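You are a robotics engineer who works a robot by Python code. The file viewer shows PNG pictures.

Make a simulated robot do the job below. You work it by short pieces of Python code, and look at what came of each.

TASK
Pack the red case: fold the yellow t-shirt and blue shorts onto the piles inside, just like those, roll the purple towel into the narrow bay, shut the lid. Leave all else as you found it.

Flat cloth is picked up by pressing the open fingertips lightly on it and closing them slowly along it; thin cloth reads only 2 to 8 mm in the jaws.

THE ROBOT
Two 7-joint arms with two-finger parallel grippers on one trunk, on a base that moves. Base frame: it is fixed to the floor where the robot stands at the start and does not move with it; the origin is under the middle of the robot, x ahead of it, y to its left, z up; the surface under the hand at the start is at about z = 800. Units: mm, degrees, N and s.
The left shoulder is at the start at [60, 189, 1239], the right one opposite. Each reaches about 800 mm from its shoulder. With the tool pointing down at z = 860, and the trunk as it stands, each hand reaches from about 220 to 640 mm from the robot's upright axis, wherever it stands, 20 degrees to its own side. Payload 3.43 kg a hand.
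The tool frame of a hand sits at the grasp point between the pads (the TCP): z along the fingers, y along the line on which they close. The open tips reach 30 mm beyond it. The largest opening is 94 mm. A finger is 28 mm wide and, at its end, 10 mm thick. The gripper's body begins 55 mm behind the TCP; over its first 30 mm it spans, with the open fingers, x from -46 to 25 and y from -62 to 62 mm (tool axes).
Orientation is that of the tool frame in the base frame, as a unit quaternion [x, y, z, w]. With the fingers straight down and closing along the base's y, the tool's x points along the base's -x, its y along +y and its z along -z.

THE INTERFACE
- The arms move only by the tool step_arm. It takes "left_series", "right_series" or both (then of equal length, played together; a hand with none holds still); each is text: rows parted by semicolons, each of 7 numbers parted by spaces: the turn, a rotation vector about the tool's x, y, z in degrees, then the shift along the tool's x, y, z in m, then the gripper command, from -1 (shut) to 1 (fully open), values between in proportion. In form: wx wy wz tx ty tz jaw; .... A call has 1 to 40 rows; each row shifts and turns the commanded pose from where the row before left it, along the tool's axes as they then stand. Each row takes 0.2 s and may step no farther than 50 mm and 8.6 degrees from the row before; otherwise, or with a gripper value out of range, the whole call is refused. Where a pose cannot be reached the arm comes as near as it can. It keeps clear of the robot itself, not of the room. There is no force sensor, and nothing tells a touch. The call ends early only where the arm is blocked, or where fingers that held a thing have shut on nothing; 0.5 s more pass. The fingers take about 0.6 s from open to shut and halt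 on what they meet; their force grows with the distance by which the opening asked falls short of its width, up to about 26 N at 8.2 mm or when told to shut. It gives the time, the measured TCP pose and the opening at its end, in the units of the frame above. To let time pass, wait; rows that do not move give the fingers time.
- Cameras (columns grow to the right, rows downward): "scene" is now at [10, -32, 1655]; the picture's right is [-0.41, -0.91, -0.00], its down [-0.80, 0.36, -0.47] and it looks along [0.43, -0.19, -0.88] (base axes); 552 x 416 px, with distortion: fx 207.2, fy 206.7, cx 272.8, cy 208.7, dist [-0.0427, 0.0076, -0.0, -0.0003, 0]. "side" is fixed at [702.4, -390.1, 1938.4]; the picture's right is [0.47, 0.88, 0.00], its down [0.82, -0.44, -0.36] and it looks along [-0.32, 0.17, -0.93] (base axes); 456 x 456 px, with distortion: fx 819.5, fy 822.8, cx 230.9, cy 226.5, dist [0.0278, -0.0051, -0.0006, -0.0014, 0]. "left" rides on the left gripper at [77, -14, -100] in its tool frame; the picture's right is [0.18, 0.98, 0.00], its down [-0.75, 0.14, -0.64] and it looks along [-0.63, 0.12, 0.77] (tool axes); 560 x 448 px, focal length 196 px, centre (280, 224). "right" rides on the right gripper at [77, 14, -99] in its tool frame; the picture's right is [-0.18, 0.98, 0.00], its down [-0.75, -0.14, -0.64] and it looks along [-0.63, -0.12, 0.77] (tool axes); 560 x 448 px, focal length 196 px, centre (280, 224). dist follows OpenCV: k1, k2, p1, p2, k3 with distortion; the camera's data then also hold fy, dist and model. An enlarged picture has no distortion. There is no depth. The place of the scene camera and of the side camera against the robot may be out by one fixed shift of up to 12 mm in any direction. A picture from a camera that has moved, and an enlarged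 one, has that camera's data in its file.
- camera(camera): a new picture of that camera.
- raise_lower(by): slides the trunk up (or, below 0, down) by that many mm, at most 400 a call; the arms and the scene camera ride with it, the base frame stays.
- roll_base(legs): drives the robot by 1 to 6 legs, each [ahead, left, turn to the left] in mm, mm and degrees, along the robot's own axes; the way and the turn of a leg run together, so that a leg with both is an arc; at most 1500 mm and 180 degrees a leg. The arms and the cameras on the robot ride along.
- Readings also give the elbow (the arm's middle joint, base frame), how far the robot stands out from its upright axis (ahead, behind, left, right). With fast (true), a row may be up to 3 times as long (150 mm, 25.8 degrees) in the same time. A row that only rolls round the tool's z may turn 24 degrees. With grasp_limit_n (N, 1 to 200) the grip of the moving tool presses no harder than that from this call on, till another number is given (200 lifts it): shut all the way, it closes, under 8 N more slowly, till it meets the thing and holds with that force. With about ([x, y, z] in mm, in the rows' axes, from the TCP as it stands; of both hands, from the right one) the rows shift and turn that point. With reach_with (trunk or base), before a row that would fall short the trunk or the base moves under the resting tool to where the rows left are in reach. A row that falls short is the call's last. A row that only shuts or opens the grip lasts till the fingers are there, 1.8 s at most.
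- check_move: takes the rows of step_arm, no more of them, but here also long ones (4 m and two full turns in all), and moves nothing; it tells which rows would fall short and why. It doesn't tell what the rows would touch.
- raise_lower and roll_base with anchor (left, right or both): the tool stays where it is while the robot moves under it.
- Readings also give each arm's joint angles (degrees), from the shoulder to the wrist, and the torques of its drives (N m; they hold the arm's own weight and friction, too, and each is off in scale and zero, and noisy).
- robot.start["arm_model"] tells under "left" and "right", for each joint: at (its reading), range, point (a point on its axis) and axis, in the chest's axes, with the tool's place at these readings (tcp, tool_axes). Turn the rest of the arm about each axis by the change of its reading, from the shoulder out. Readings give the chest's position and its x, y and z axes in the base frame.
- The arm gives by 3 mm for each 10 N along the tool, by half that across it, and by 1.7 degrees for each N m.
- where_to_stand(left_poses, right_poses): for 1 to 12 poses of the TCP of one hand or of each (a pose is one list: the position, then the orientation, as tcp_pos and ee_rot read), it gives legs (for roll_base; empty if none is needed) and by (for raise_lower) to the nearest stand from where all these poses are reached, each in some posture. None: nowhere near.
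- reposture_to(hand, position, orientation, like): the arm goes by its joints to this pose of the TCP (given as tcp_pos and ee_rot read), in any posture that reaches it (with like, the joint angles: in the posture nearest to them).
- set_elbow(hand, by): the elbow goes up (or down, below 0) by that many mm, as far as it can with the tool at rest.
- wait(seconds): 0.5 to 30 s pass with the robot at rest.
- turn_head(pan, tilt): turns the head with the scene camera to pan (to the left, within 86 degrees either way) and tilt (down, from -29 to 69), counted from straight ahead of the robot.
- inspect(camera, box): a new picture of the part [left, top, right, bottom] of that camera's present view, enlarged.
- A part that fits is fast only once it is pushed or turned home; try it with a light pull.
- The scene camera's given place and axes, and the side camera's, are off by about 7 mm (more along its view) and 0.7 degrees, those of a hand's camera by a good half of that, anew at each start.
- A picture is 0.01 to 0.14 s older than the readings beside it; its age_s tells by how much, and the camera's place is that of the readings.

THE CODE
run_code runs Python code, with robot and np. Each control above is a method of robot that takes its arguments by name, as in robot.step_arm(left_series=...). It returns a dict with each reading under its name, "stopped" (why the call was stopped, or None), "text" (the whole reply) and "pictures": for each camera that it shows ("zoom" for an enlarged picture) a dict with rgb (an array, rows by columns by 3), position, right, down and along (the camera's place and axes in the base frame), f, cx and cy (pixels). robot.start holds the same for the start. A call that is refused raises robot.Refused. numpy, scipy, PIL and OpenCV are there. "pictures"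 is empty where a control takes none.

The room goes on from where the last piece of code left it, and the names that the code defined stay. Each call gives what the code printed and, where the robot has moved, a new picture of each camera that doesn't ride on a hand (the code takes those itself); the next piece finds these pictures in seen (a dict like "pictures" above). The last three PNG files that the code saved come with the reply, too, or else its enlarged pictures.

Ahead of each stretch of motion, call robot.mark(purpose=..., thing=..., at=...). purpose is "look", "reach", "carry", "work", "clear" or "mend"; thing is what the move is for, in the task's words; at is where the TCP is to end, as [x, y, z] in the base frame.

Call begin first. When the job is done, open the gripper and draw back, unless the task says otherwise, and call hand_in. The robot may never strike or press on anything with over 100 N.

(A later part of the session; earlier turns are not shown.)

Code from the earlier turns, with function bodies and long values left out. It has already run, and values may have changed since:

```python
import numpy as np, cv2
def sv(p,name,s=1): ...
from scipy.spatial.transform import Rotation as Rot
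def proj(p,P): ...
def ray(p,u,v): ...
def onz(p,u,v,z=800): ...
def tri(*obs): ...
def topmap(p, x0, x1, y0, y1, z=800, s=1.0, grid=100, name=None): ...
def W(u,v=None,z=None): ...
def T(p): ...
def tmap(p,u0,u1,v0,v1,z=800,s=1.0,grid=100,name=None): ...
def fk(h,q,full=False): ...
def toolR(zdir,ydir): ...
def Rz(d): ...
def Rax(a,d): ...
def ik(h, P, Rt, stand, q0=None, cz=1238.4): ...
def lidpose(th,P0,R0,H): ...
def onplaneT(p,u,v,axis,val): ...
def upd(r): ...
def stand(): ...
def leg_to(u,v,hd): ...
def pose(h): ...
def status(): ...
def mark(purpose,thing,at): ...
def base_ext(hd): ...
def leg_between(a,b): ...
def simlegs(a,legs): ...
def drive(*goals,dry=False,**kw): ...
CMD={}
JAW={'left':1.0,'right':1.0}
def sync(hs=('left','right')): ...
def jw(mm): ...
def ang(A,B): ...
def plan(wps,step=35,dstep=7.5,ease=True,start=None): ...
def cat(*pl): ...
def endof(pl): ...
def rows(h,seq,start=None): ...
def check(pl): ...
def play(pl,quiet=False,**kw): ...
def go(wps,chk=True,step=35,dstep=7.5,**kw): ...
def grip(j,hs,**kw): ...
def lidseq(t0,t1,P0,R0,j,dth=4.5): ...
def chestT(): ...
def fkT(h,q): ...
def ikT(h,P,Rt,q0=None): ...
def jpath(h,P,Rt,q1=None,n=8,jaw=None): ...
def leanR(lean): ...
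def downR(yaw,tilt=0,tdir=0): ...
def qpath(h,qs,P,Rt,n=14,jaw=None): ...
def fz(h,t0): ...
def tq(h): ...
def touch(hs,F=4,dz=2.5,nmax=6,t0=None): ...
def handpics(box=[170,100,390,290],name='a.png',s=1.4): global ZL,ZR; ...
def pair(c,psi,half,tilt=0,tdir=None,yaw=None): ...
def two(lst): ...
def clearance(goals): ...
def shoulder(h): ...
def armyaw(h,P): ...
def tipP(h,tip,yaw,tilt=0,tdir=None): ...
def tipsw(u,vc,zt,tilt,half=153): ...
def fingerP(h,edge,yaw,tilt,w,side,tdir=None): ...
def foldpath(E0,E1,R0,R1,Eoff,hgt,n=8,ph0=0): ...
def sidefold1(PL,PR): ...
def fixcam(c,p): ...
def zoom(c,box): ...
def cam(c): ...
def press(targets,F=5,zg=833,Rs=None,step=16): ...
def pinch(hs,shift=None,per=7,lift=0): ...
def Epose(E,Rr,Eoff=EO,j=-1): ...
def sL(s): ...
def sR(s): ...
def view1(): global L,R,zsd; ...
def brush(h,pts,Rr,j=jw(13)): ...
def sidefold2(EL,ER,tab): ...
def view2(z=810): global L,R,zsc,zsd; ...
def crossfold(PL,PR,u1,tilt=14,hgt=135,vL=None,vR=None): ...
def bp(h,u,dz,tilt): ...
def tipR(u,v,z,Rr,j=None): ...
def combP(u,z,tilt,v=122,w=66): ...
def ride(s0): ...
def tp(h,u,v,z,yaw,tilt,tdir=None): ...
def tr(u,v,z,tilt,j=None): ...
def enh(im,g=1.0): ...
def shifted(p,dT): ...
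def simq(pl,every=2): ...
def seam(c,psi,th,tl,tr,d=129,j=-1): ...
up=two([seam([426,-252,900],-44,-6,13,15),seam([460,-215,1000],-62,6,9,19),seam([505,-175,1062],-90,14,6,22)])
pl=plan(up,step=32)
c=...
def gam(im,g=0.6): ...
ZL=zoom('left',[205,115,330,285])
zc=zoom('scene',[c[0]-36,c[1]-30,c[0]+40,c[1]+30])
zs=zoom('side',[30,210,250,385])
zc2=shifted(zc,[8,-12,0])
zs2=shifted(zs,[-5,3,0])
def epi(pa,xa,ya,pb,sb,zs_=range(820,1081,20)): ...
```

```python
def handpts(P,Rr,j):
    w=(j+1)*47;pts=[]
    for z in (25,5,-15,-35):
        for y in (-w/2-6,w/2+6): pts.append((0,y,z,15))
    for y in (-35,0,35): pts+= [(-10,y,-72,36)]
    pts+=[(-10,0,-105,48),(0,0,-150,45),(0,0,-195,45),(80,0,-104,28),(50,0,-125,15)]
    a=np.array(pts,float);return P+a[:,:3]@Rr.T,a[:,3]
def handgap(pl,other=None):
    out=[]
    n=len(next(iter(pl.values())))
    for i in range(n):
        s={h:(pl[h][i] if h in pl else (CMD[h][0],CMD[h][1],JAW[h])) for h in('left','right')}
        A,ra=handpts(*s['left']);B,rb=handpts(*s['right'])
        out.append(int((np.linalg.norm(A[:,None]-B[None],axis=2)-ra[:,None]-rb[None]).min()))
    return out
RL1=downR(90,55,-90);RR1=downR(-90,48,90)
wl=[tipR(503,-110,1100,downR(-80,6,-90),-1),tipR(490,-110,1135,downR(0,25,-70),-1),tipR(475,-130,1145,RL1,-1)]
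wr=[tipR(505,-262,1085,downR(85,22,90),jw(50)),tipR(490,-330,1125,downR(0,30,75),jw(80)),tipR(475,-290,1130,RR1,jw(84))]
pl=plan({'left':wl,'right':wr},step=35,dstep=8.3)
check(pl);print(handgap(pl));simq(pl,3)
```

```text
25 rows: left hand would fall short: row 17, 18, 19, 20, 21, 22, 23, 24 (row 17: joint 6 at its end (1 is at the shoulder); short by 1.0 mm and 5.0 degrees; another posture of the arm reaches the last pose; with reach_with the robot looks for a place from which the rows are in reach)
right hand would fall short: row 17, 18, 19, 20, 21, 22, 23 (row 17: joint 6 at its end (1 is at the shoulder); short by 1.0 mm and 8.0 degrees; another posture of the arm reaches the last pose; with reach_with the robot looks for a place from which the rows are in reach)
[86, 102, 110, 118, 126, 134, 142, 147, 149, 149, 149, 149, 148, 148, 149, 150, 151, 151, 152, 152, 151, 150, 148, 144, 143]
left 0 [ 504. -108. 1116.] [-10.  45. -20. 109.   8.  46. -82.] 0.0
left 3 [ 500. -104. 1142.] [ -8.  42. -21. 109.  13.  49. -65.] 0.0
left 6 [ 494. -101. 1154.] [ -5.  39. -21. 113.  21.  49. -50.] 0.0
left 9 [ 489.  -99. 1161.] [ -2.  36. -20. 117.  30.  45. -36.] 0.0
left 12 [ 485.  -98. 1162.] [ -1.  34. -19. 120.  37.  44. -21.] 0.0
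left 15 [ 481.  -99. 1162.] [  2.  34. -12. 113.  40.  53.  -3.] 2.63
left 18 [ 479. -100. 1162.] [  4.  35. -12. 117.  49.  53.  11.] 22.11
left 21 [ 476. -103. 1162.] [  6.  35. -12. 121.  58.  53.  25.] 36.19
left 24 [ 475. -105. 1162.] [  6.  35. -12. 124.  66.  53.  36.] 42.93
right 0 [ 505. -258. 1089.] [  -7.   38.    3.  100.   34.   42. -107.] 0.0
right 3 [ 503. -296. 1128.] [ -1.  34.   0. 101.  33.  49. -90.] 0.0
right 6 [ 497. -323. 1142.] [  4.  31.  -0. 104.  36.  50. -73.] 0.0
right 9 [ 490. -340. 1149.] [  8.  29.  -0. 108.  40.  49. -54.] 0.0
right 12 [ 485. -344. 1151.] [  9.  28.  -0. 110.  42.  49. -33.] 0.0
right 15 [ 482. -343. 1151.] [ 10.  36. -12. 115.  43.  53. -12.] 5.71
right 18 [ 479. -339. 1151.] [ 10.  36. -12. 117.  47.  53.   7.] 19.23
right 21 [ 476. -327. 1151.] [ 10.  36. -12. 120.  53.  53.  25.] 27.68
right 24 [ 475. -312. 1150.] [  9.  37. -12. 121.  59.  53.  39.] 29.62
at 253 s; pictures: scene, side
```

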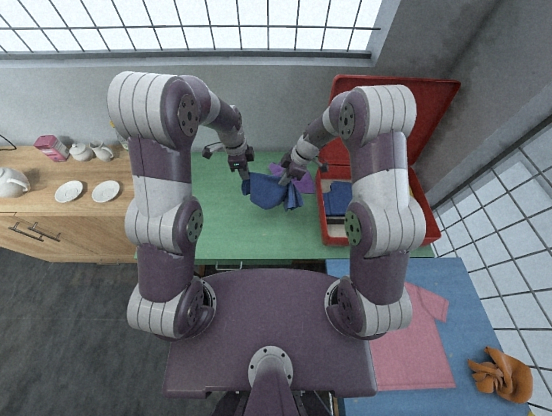

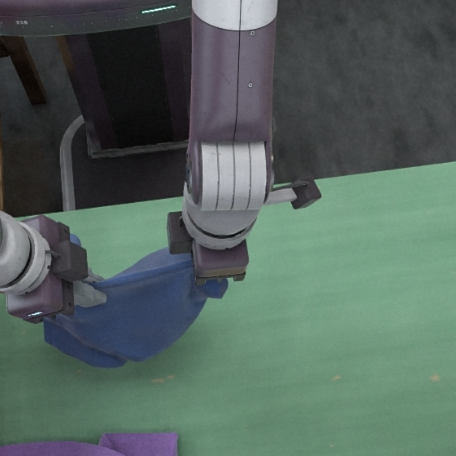

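```python
print(clearance([(20,50,0)]))
mark('carry','blue shorts',[505,140,1108])
s0=stand();drive((20,50,0));sync()
def seam2(u,v,z,th,tilt,d=128):
    e=np.array([0,-np.cos(np.radians(th)),-np.sin(np.radians(th))]);c=np.array([u,v,z],float)
    return (*tipP('left',c-e*d/2,-90,tilt),-1),(*tipP('right',c+e*d/2,90,tilt),-1)
ld=two([seam2(590,20,1025,12,14),seam2(610,10,985,10,24),seam2(550,45,915,8,30),seam2(480,60,850,4,32),seam2(425,60,820,0,32)])
pl=plan(ld,step=30)
check(pl);print(handgap(pl));simq(pl,2)
```

```text
{'left leg': 111, 'blue leg': 88}
('umax 252 vmin -401 vmax 257', array([20., 50.]), 0.0)
t 255.6 stand [18.8 47.2 -0.1] chest z 1237.6
left [ 500.6  142.4 1107.5] z [0.01, -0.11, -0.99] y [1.0, 0.0, 0.01] w 6.3 q [-10.0, 44.7, -19.7, 110.2, 8.8, 43.5, -86.3]
right [ 502.1    1.7 1074.3] z [0.0, 0.38, -0.93] y [-1.0, 0.0, -0.0] w 7.6 q [-8.5, 38.8, 3.5, 99.4, 35.1, 40.4, -109.2]
16 rows: every row is in reach
[73, 59, 45, 32, 31, 37, 39, 42, 45, 47, 49, 52, 54, 56, 59, 60]
left 0 [ 512.  134. 1107.] [-11.  47. -20. 107.   8.  43. -85.] 0.0
left 2 [ 558.  101. 1091.] [-15.  53. -20.  99.   4.  39. -79.] 0.0
left 4 [ 591.   80. 1052.] [-17.  59. -19.  97.   0.  25. -73.] 0.0
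left 6 [588.  84. 998.] [-17.  61. -15. 104.   0.   4. -73.] 0.0
left 8 [548. 107. 962.] [-15.  60. -10. 114.  -1. -13. -74.] 0.0
left 10 [509. 121. 921.] [-15.  63.  -5. 120.  -1. -28. -74.] 0.0
left 12 [467. 128. 881.] [-15.  68.  -1. 122.  -1. -42. -74.] 0.0
left 14 [418. 129. 850.] [-17.  73.   4. 125.  -1. -53. -72.] 0.0
left 15 [410. 129. 845.] [-18.  73.   5. 125.  -0. -55. -72.] 0.0
right 0 [ 514.   -4. 1074.] [  -9.   40.    3.   97.   32.   40. -106.] 0.0
right 2 [ 558.  -29. 1060.] [ -9.  45.   1.  92.  17.  34. -94.] 0.0
right 4 [ 591.  -50. 1027.] [-10.  49.   3.  90.  -0.  20. -80.] 0.0
right 6 [587. -48. 978.] [-10.  46.  20.  87.  11.   2. -91.] 0.02
right 8 [548. -27. 943.] [-14.  46.  24.  94.   0. -12. -77.] 0.0
right 10 [509. -15. 906.] [-16.  48.  29.  96.   0. -24. -74.] 0.0
right 12 [467.  -9. 872.] [-19.  51.  35.  98.   0. -35. -72.] 0.0
right 14 [418.  -9. 848.] [-21.  53.  40. 100.   0. -45. -69.] 0.0
right 15 [410. -10. 845.] [-22.  53.  41. 101.   0. -46. -69.] 0.0
at 256 s; pictures: scene, side
```

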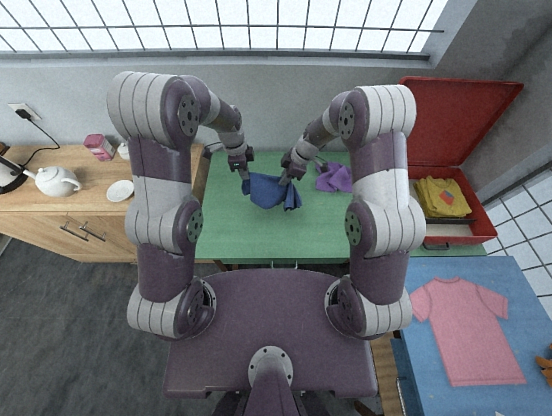

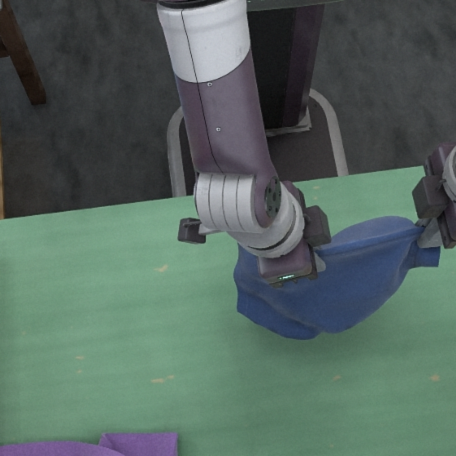

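```python
ld=two([seam2(575,40,1030,12,24,130),seam2(600,30,985,10,30,130),seam2(550,50,915,8,32,130),seam2(480,60,850,4,32,130),seam2(425,60,820,0,32,130)])
pl=plan(ld,step=30)
print(handgap(pl))
mark('work','blue shorts',pl['left'][-1][0])
if check(pl):
    play(pl)
    S=cam('scene');c=proj(S,W([490,20,810]))
    zc=zoom('scene',[c[0]-55,c[1]-44,c[0]+55,c[1]+44]);sv(gam(zc['rgb']),'b.png',1.8)
    L=cam('left');R=cam('right');sv(np.hstack([gam(L['rgb']),gam(R['rgb'])]),'a.png',1.5)
    zs=zoom('side',[200,200,456,456]);sv(gam(zs['rgb']),'c.png',2)
```

```text
[74, 63, 53, 44, 42, 44, 46, 47, 49, 51, 52, 54, 56, 58, 61, 62]
16 rows: every row is in reach
left at [410.1 129.  845.5] err [ 0.2 -1.   0.1] ang 0.3 w 5.9 q [-18.3, 71.2, 8.8, 122.9, 0.3, -55.0, -72.1] t 259.7
right at [410.  -11.3 845.4] err [-0.2 -0.6 -0. ] ang 0.3 w 7.3 q [-21.6, 59.2, 29.5, 109.1, 0.7, -50.0, -69.2] t 259.7
at 260 s; pictures: scene, side, b.png, a.png, c.png
```

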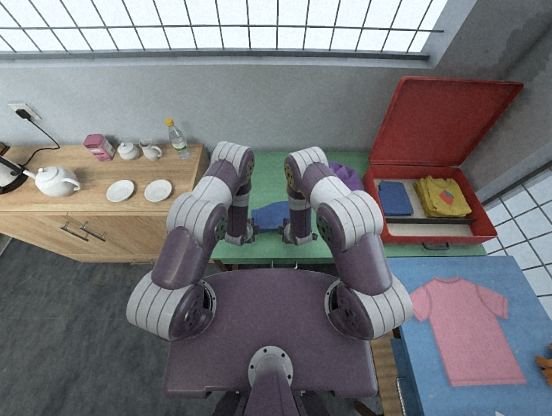

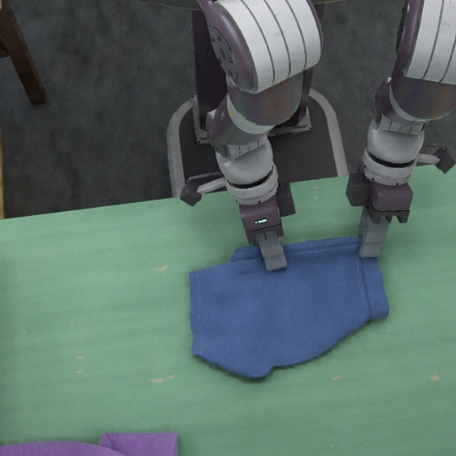

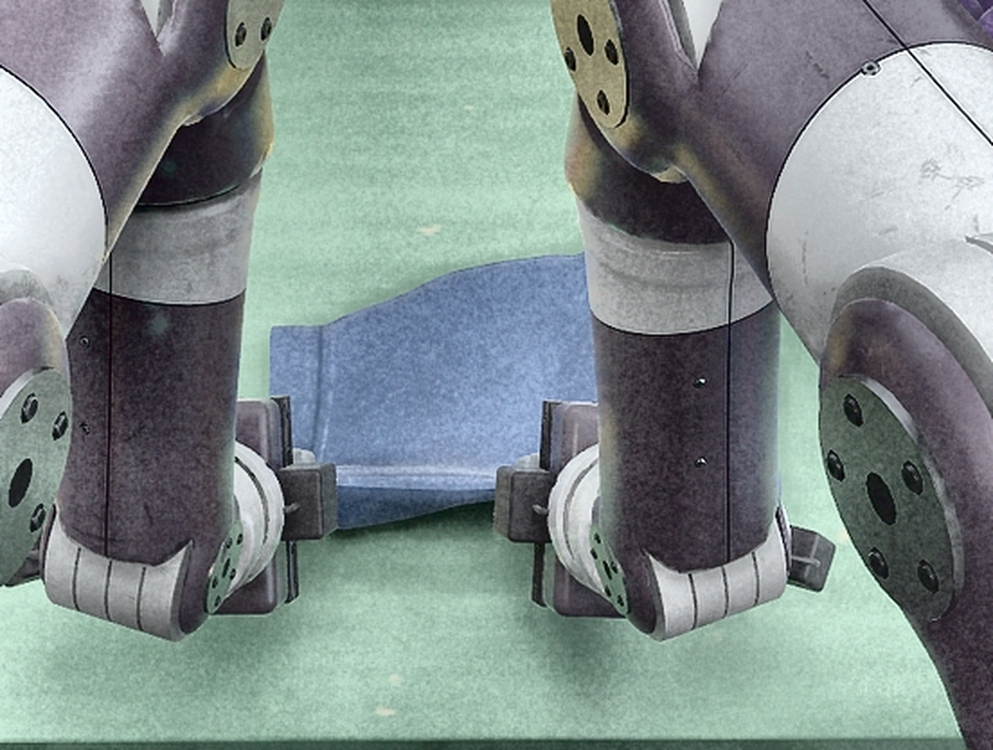

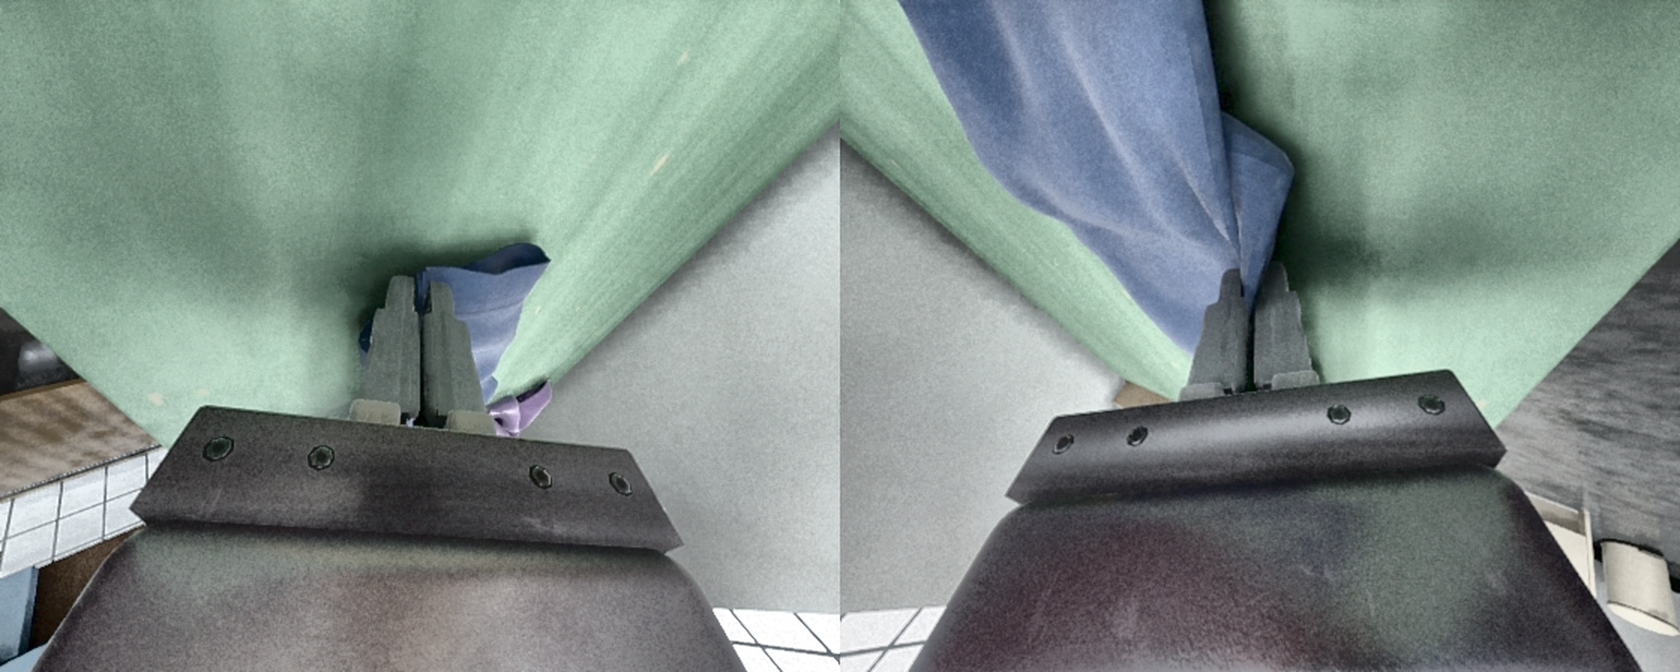

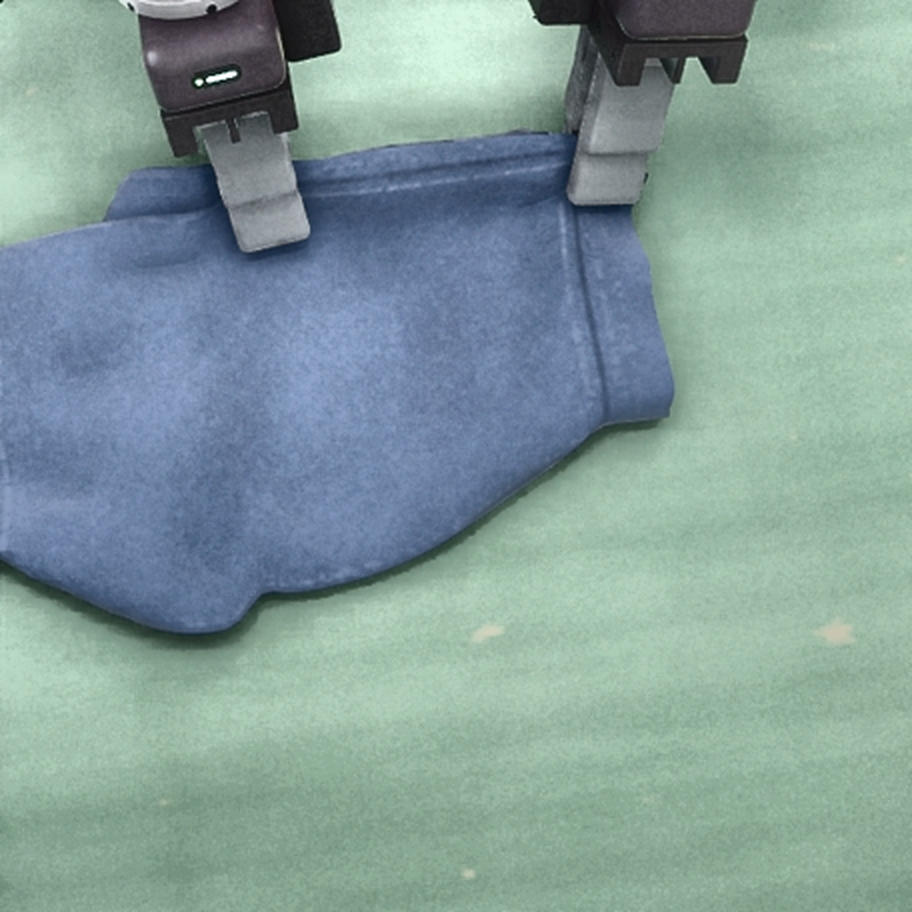

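```python
zs=zoom('side',[170,205,400,400]);zs2=shifted(zs,[-5,3,0])
sv(gam(tmap(zs2,370,620,-180,180,812,3,50)),'a.png')
z1=zoom('side',[180,290,290,390]);sv(gam(z1['rgb']),'b.png',2)
ZR=zoom('right',[20,0,330,250]);sv(gam(ZR['rgb']),'c.png',1.8)
```

```text
at 260 s; pictures: a.png, b.png, c.png
```

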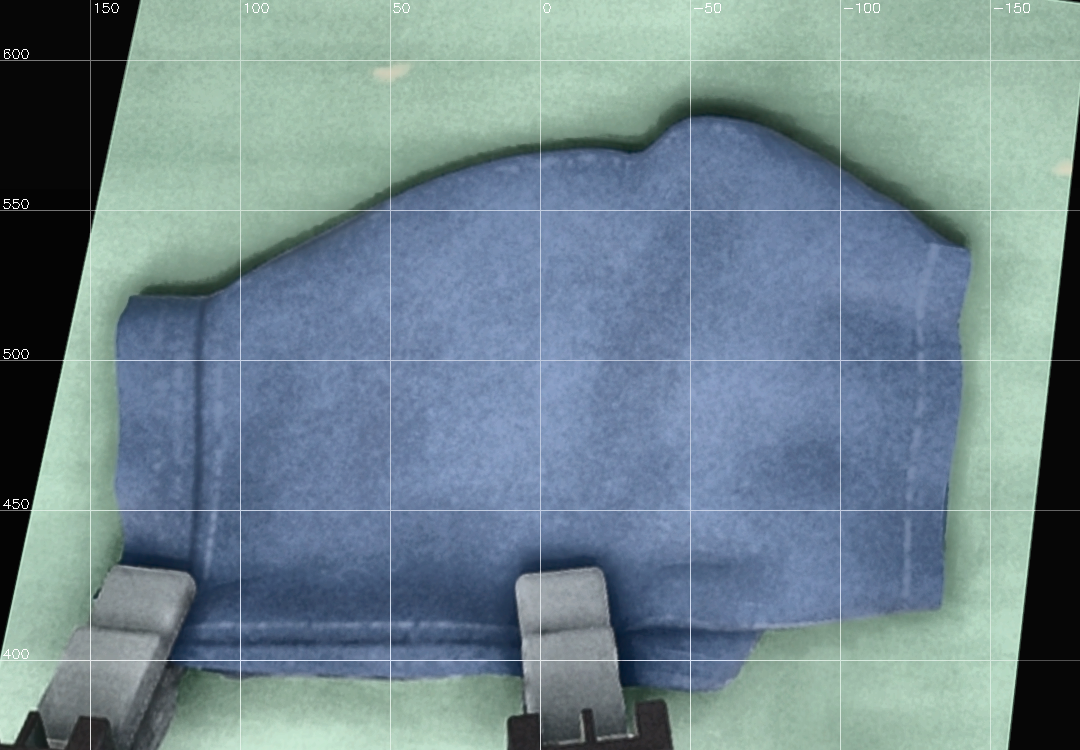

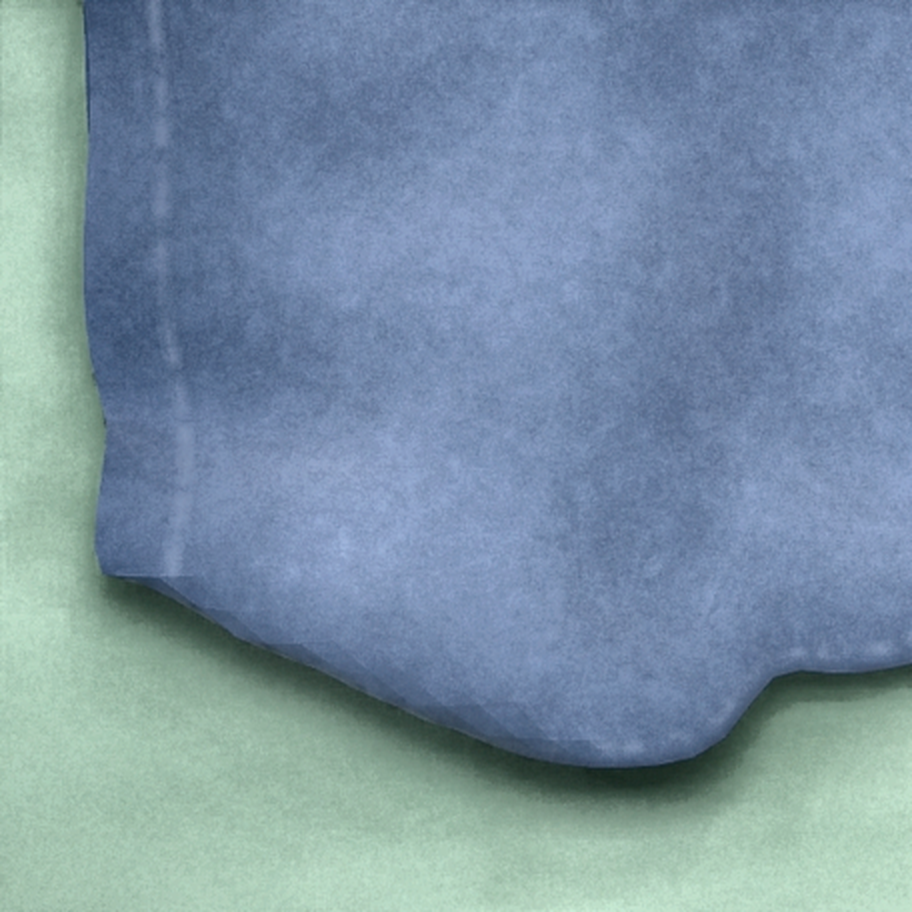

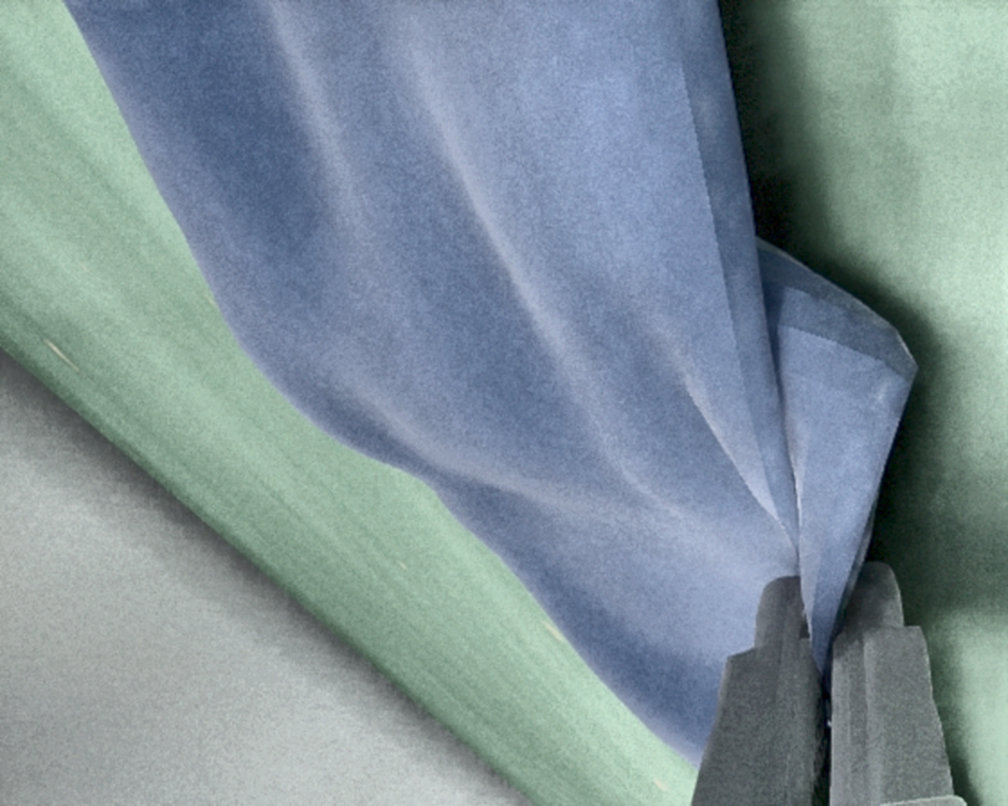

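```python
wl=[(*tp('left',425,125,822,-90,32),jw(34)),(*tp('left',415,135,870,-90,26),jw(44)),(*tp('left',503,140,872,-90,0),jw(42))]
wr=[(*tp('right',425,-5,822,90,32),jw(34)),(*tp('right',420,-25,875,90,26),jw(48)),(*tp('right',525,-125,885,75,0),jw(50))]
p0=plan({'left':wl[:1],'right':wr[:1]});p0={h:[(s[-1][0],s[-1][1],jw(20)),s[-1]] for h,s in p0.items()}
pl=cat(p0,plan({'left':wl[1:],'right':wr[1:]},step=30,dstep=6,start=endof(p0)))
print(handgap(pl));simq(pl,3)
mark('reach','blue shorts',wl[-1][0])
if check(pl):
    play(pl)
    ZL=zoom('left',[150,60,410,290]);ZR=zoom('right',[150,60,410,290]);sv(np.hstack([gam(ZL['rgb']),gam(ZR['rgb'])]),'a.png',1.5)
    zs=zoom('side',[170,205,400,400]);zs2=shifted(zs,[-5,3,0]);sv(gam(tmap(zs2,370,620,-180,180,812,3,50)),'b.png')
```

```text
[62, 62, 65, 72, 82, 89, 100, 111, 123, 135, 147, 150]
left 0 [410. 130. 847.] [-18.  71.   9. 123.  -0. -55. -72.] 0.0
left 3 [403. 136. 884.] [-17.  63.   7. 129.  -0. -49. -73.] 0.0
left 6 [421. 140. 900.] [-15.  59.   0. 125.  -1. -20. -73.] 0.0
left 9 [477. 140. 902.] [-13.  61.   1. 103.   1.  11. -78.] 0.0
left 11 [503. 140. 902.] [-13.  65.  -2.  94.  -0.  22. -77.] 0.0
right 0 [410. -11. 847.] [-22.  59.  29. 109.   0. -49. -69.] 0.0
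right 3 [408. -20. 886.] [-20.  51.  27. 116.   0. -42. -70.] 0.0
right 6 [430. -60. 911.] [-12.  47.  19. 114.  -3. -16. -68.] 0.0
right 9 [ 496. -106.  915.] [ -5.  54.  12.  96.   2.  15. -75.] 0.0
right 11 [ 525. -125.  915.] [ -2.  60.   7.  86.   0.  26. -73.] 0.0
12 rows: right hand would fall short: row 10, 11, 12 (row 10: joint 5 at its end (1 is at the shoulder); short by 25.0 mm and 4.0 degrees; another posture of the arm reaches the last pose; with reach_with the robot looks for a place from which the rows are in reach)
at 260 s; pictures: scene, side
```

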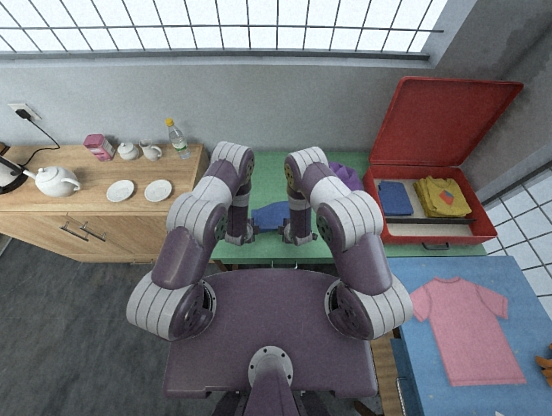

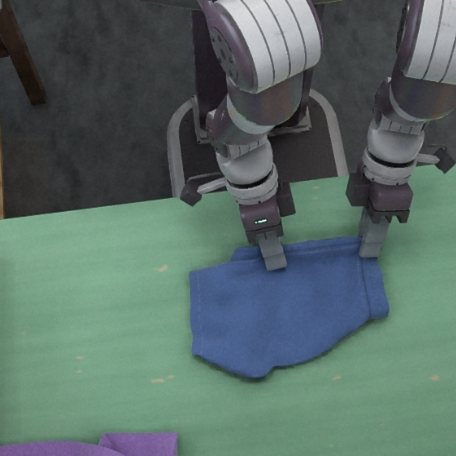

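```python
def inplane(pl,keep0=True):
    """turn every row's lean into the arm's plane (keeps the fingertip's place and the yaw)"""
    out={}
    for h,s in pl.items():
        o=[]
        for P,Rr,j in s:
            tip=P+30*Rr[:,2];a=armyaw(h,tip);d=Rz(a)@[1,0,0]
            t=np.degrees(np.arctan2(Rr[:,2]@d,-Rr[2,2]));zt=d*np.sin(np.radians(t))+np.array([0,0,-np.cos(np.radians(t))])
            ax=np.cross(Rr[:,2],zt);R2=Rot.from_rotvec(ax).as_matrix()@Rr if np.linalg.norm(ax)>1e-9 else Rr
            o.append((tip-30*R2[:,2],R2,j))
        out[h]=o
    return out
pl=inplane(pl)
if check(pl):
    play(pl)
    ZL=zoom('left',[150,60,410,290]);ZR=zoom('right',[150,60,410,290]);sv(np.hstack([gam(ZL['rgb']),gam(ZR['rgb'])]),'a.png',1.5)
    zs=zoom('side',[170,205,400,400]);zs2=shifted(zs,[-5,3,0]);sv(gam(tmap(zs2,370,620,-180,180,812,3,50)),'b.png')
```

```text
12 rows: every row is in reach
left at [503.5 138.1 902.3] err [ 0.5 -1.9  0.3] ang 0.2 w 40.9 q [-13.2, 68.3, -8.6, 98.3, -0.2, 21.9, -76.7] t 262.8
right at [ 525.1 -126.   914.9] err [ 0.1 -1.  -0.1] ang 0.1 w 48.5 q [-1.8, 60.0, 6.1, 88.0, 0.2, 25.8, -73.6] t 262.8
at 263 s; pictures: scene, side, a.png, b.png
```

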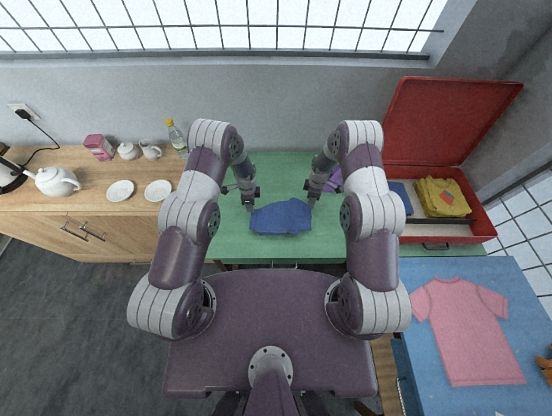

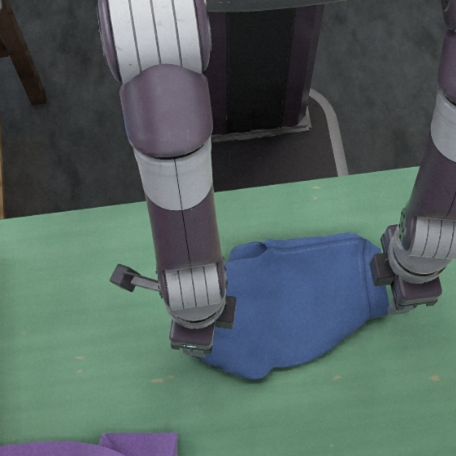

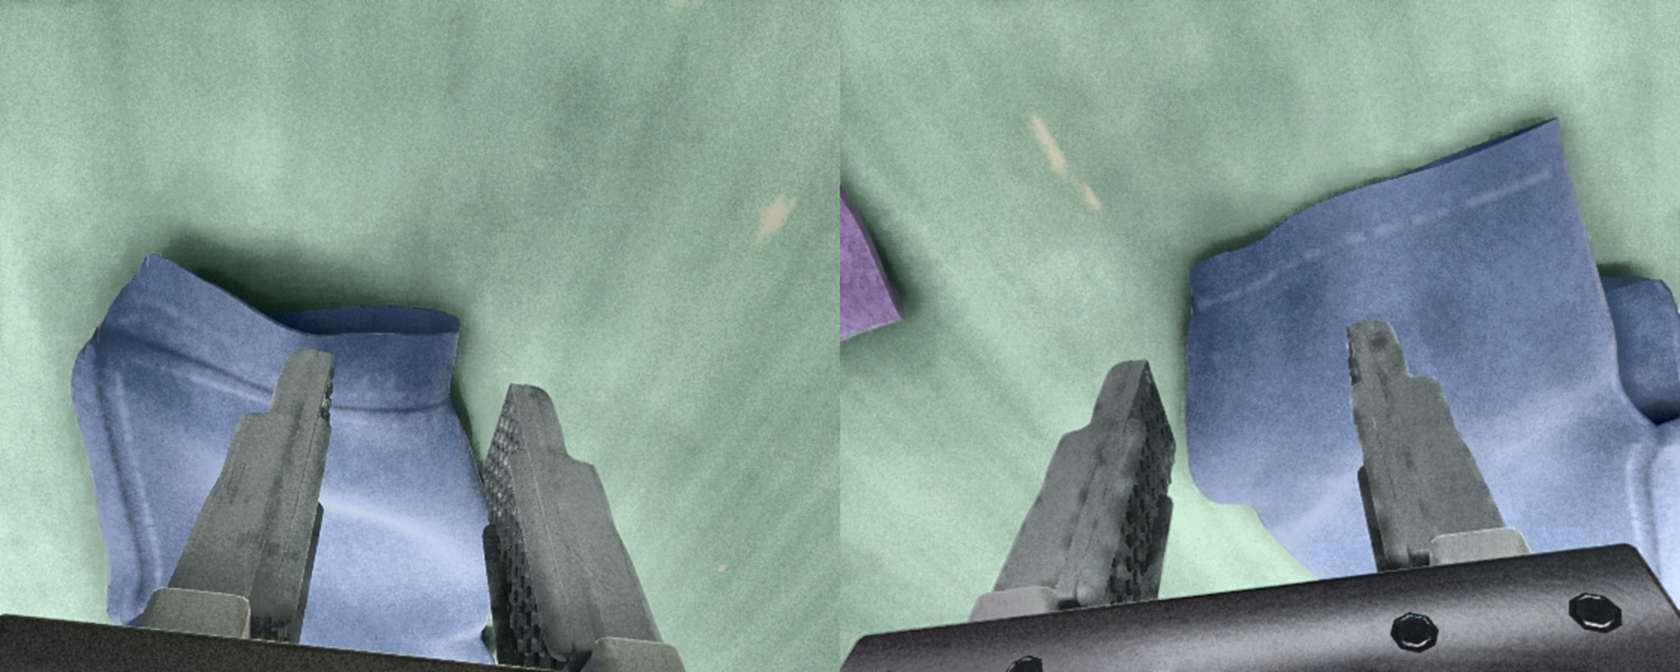

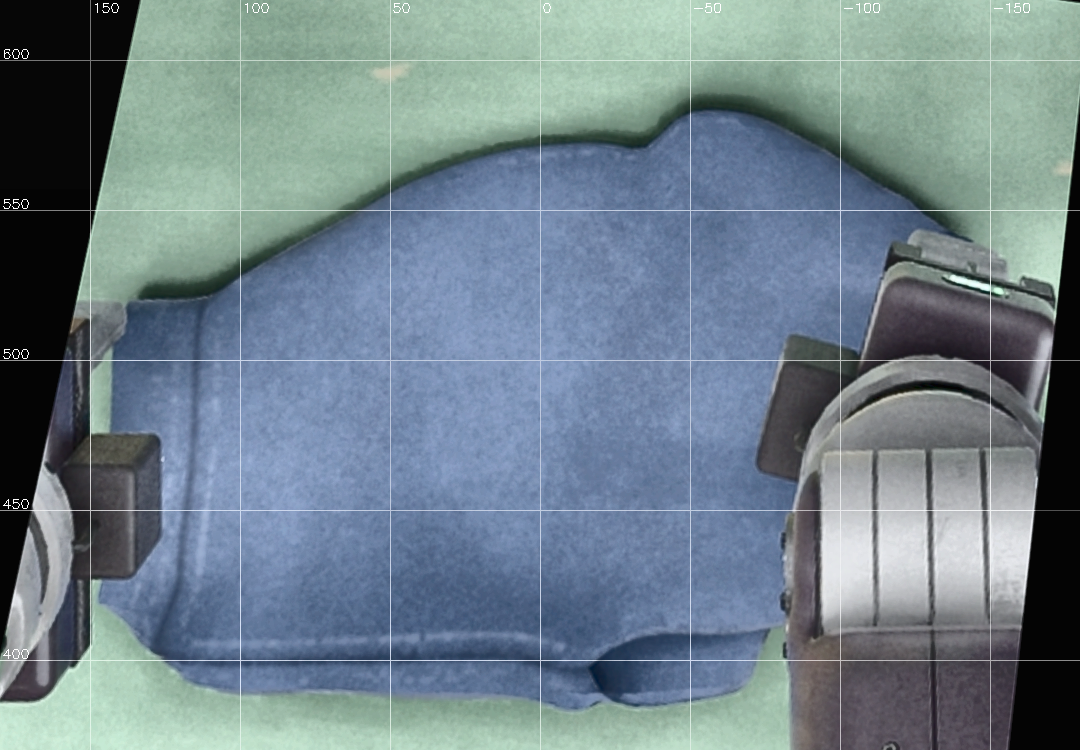

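```python
def mp(pic,u,v,z): return (pic,*proj(pic,W([u,v,z])))
for n,obs in [('waist corner seam',[(ZL,455/1.5,403/1.5),mp(zs2,521,113,812)]),('waist corner top',[(ZL,459/1.5,330/1.5),mp(zs2,521,134,812)]),('waist centre top',[(ZL,150/1.5,254/1.5),mp(zs2,420,147,812)]),('hem fold end',[(ZR,(1193-840)/1.5,266/1.5),mp(zs2,539,-143,812)]),('inner hem',[(ZR,(1557-840)/1.5,119/1.5),mp(zs2,417,-134,812)]),('notch',[(ZR,(1252-840)/1.5,507/1.5),mp(zs2,571,-35,812)])]:
    X,e=tri(*obs);print(n,T(X),e)
S=cam('scene');c=proj(S,W([490,10,810]))
zc=zoom('scene',[c[0]-42,c[1]-32,c[0]+42,c[1]+32]);sv(gam(zc['rgb']),'b.png',1.9)
```

```text
waist corner seam [522.9 111.3 820.1] [0.0, 0.0]
waist corner top [519.9 134.7 808.4] [0.3, 0.3]
waist centre top [419.6 146.  818. ] [2.3, 2.3]
hem fold end [ 540.6 -143.1  818.4] [0.3, 0.3]
inner hem [ 420.1 -133.9  815.3] [1.9, 1.9]
notch [571.8 -35.1 819. ] [0.8, 0.8]
at 263 s; pictures: b.png
```

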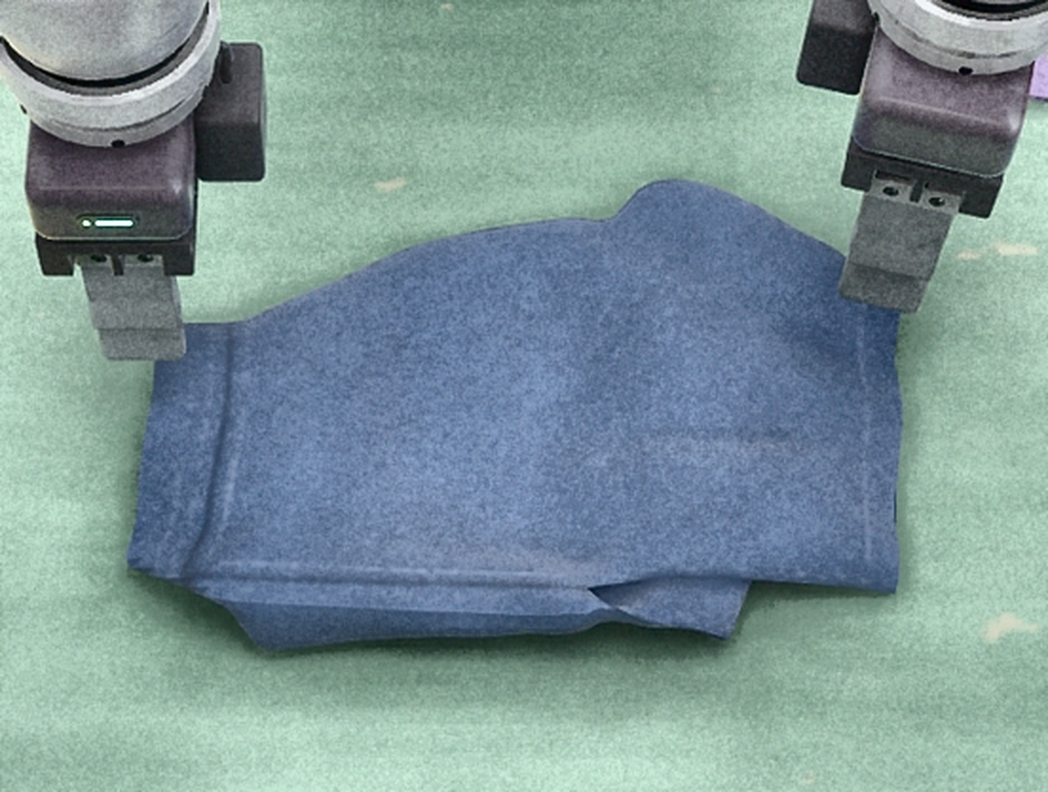

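```python
mark('reach','blue shorts',[506,127,833])
go({'left':[([505,130,860],downR(-90),jw(42)),([506,128,834],downR(-90),jw(42))],'right':[([530,-124,868],downR(70),jw(46)),([532,-123,839],downR(68),jw(46))]},step=22)
ZL=zoom('left',[170,110,390,290]);ZR=zoom('right',[170,110,390,290]);a=np.hstack([gam(ZL['rgb']),gam(ZR['rgb'])])
pinch(['left','right'],per=10)
ZL=zoom('left',[170,110,390,290]);ZR=zoom('right',[170,110,390,290]);sv(np.vstack([a,np.hstack([gam(ZL['rgb']),gam(ZR['rgb'])])]),'a.png',1.2)
```

```text
5 rows: every row is in reach
left at [506.5 126.4 836.1] err [ 0.5 -1.6  2.1] ang 0.3 w 41.2 q [-14.5, 79.0, -7.1, 88.1, 0.2, 20.0, -75.8] t 264.5
right at [ 531.7 -124.3  838.4] err [-0.3 -1.3 -0.6] ang 0.4 w 45.5 q [-1.9, 73.0, 6.6, 76.9, 0.4, 23.6, -66.7] t 264.5
left at [506.5 126.4 835.2] err [ 0.5 -1.6  1.2] ang 0.2 w 4.0 q [-14.5, 78.9, -6.9, 88.3, 0.1, 19.6, -75.5] t 276.0
right at [ 532.2 -124.2  839.3] err [ 0.2 -1.2  0.3] ang 0.4 w 3.3 q [-1.9, 72.7, 6.8, 77.1, 0.8, 23.5, -67.1] t 276.0
at 276 s; pictures: scene, side, a.png
```

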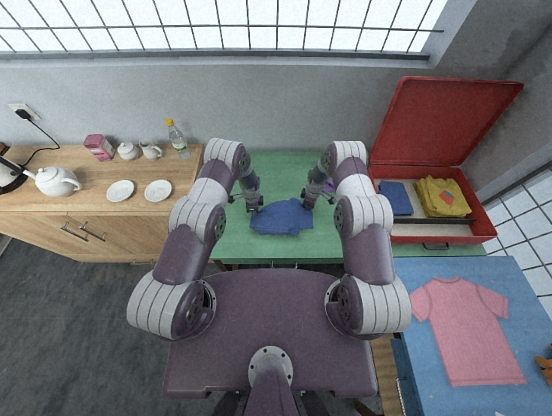

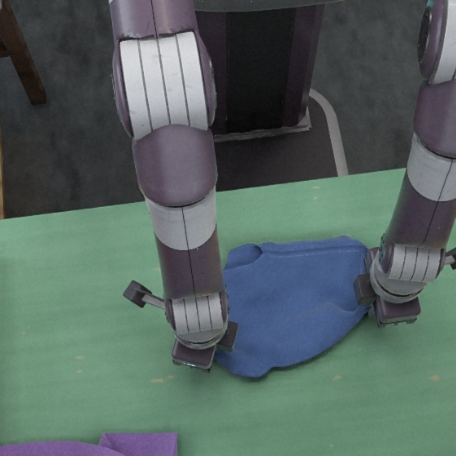

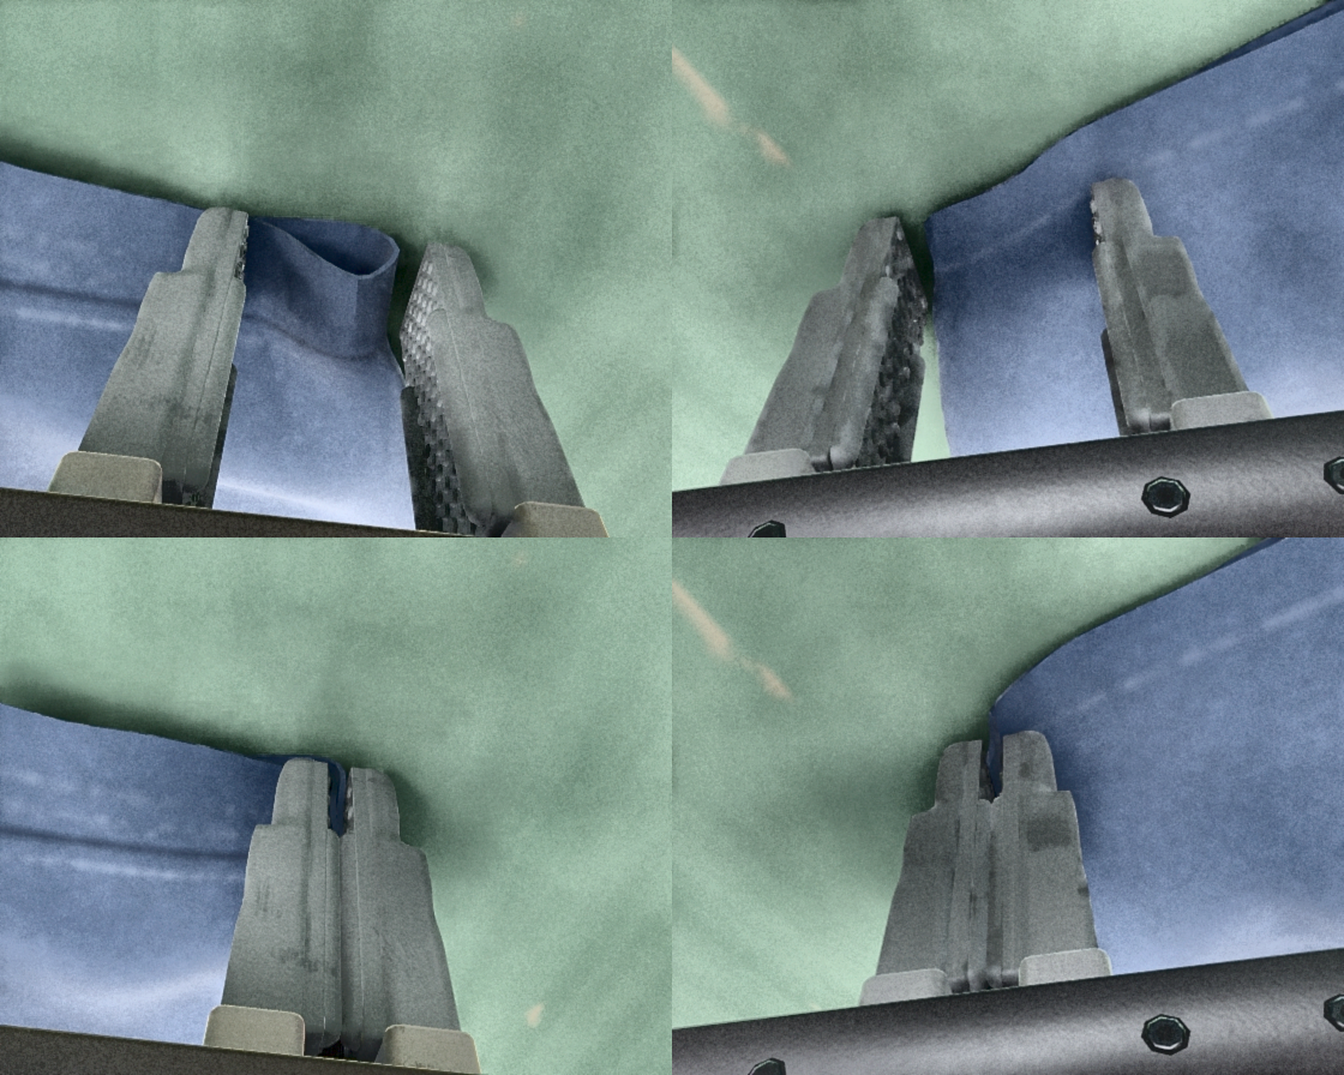

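```python
def side2(u,v,z,th,tilt,d=250,psi=-90,yl=-90,yr=90):
    e=Rz(psi)@np.array([np.cos(np.radians(th)),0,-np.sin(np.radians(th))]);c=np.array([u,v,z],float)
    return (*tipP('left',c-e*d/2,yl,tilt),-1),(*tipP('right',c+e*d/2,yr,tilt),-1)
up=two([side2(505,5,900,3,0,psi=-86,yr=76),side2(540,20,1040,10,14,psi=-88,yr=86),side2(630,35,1160,14,32)])
pl=inplane(plan(up,step=35))
simq(pl,3)
mark('work','blue shorts',pl['left'][-1][0])
if check(pl):
    play(pl)
    S=cam('scene');c=proj(S,W([620,35,1000]))
    zc=zoom('scene',[c[0]-70,c[1]-56,c[0]+70,c[1]+56]);sv(gam(zc['rgb']),'b.png',1.8)
    L=cam('left');R=cam('right');sv(np.hstack([gam(L['rgb']),gam(R['rgb'])]),'a.png',1.5)
```

```text
left 0 [503. 128. 850.] [-14.  77.  -7.  91.  -0.  20. -76.] 0.0
left 3 [497. 130. 947.] [-14.  61.  -8. 103.  -0.  24. -76.] 0.0
left 6 [ 513.  139. 1042.] [-13.  47. -11. 111.   0.  23. -77.] 0.0
left 9 [ 548.  149. 1132.] [-10.  39. -15. 112.   0.  25. -80.] 0.0
left 12 [ 607.  158. 1209.] [ -8.  39. -19. 103.   0.  27. -82.] 0.0
left 13 [ 614.  159. 1216.] [ -8.  39. -19. 102.   0.  27. -82.] 0.0
right 0 [ 527. -123.  852.] [ -2.  71.   7.  79.   0.  23. -67.] 0.0
right 3 [ 514. -119.  932.] [ -3.  56.   8.  92.   0.  24. -74.] 0.0
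right 6 [ 526. -110. 1008.] [ -4.  43.   7. 100.   0.  20. -79.] 0.0
right 9 [ 553.  -99. 1083.] [ -5.  35.   5. 103.  -0.  18. -82.] 0.0
right 12 [ 608.  -89. 1149.] [ -6.  33.   1.  98.  -0.  17. -84.] 0.0
right 13 [ 614.  -88. 1155.] [ -6.  34.   1.  97.  -0.  17. -84.] 0.0
14 rows: every row is in reach
left at [ 614.6  156.4 1215.9] err [ 0.3 -2.2  0.2] ang 0.2 w 3.6 q [-8.7, 35.9, -14.8, 100.1, -0.7, 26.7, -80.8] t 279.3
right at [ 614.   -89.2 1154.7] err [-0.1 -1.4 -0.5] ang 0.2 w 3.3 q [-5.4, 31.6, 3.4, 96.6, 0.5, 16.3, -84.9] t 279.3
at 280 s; pictures: scene, side, b.png, a.png
```

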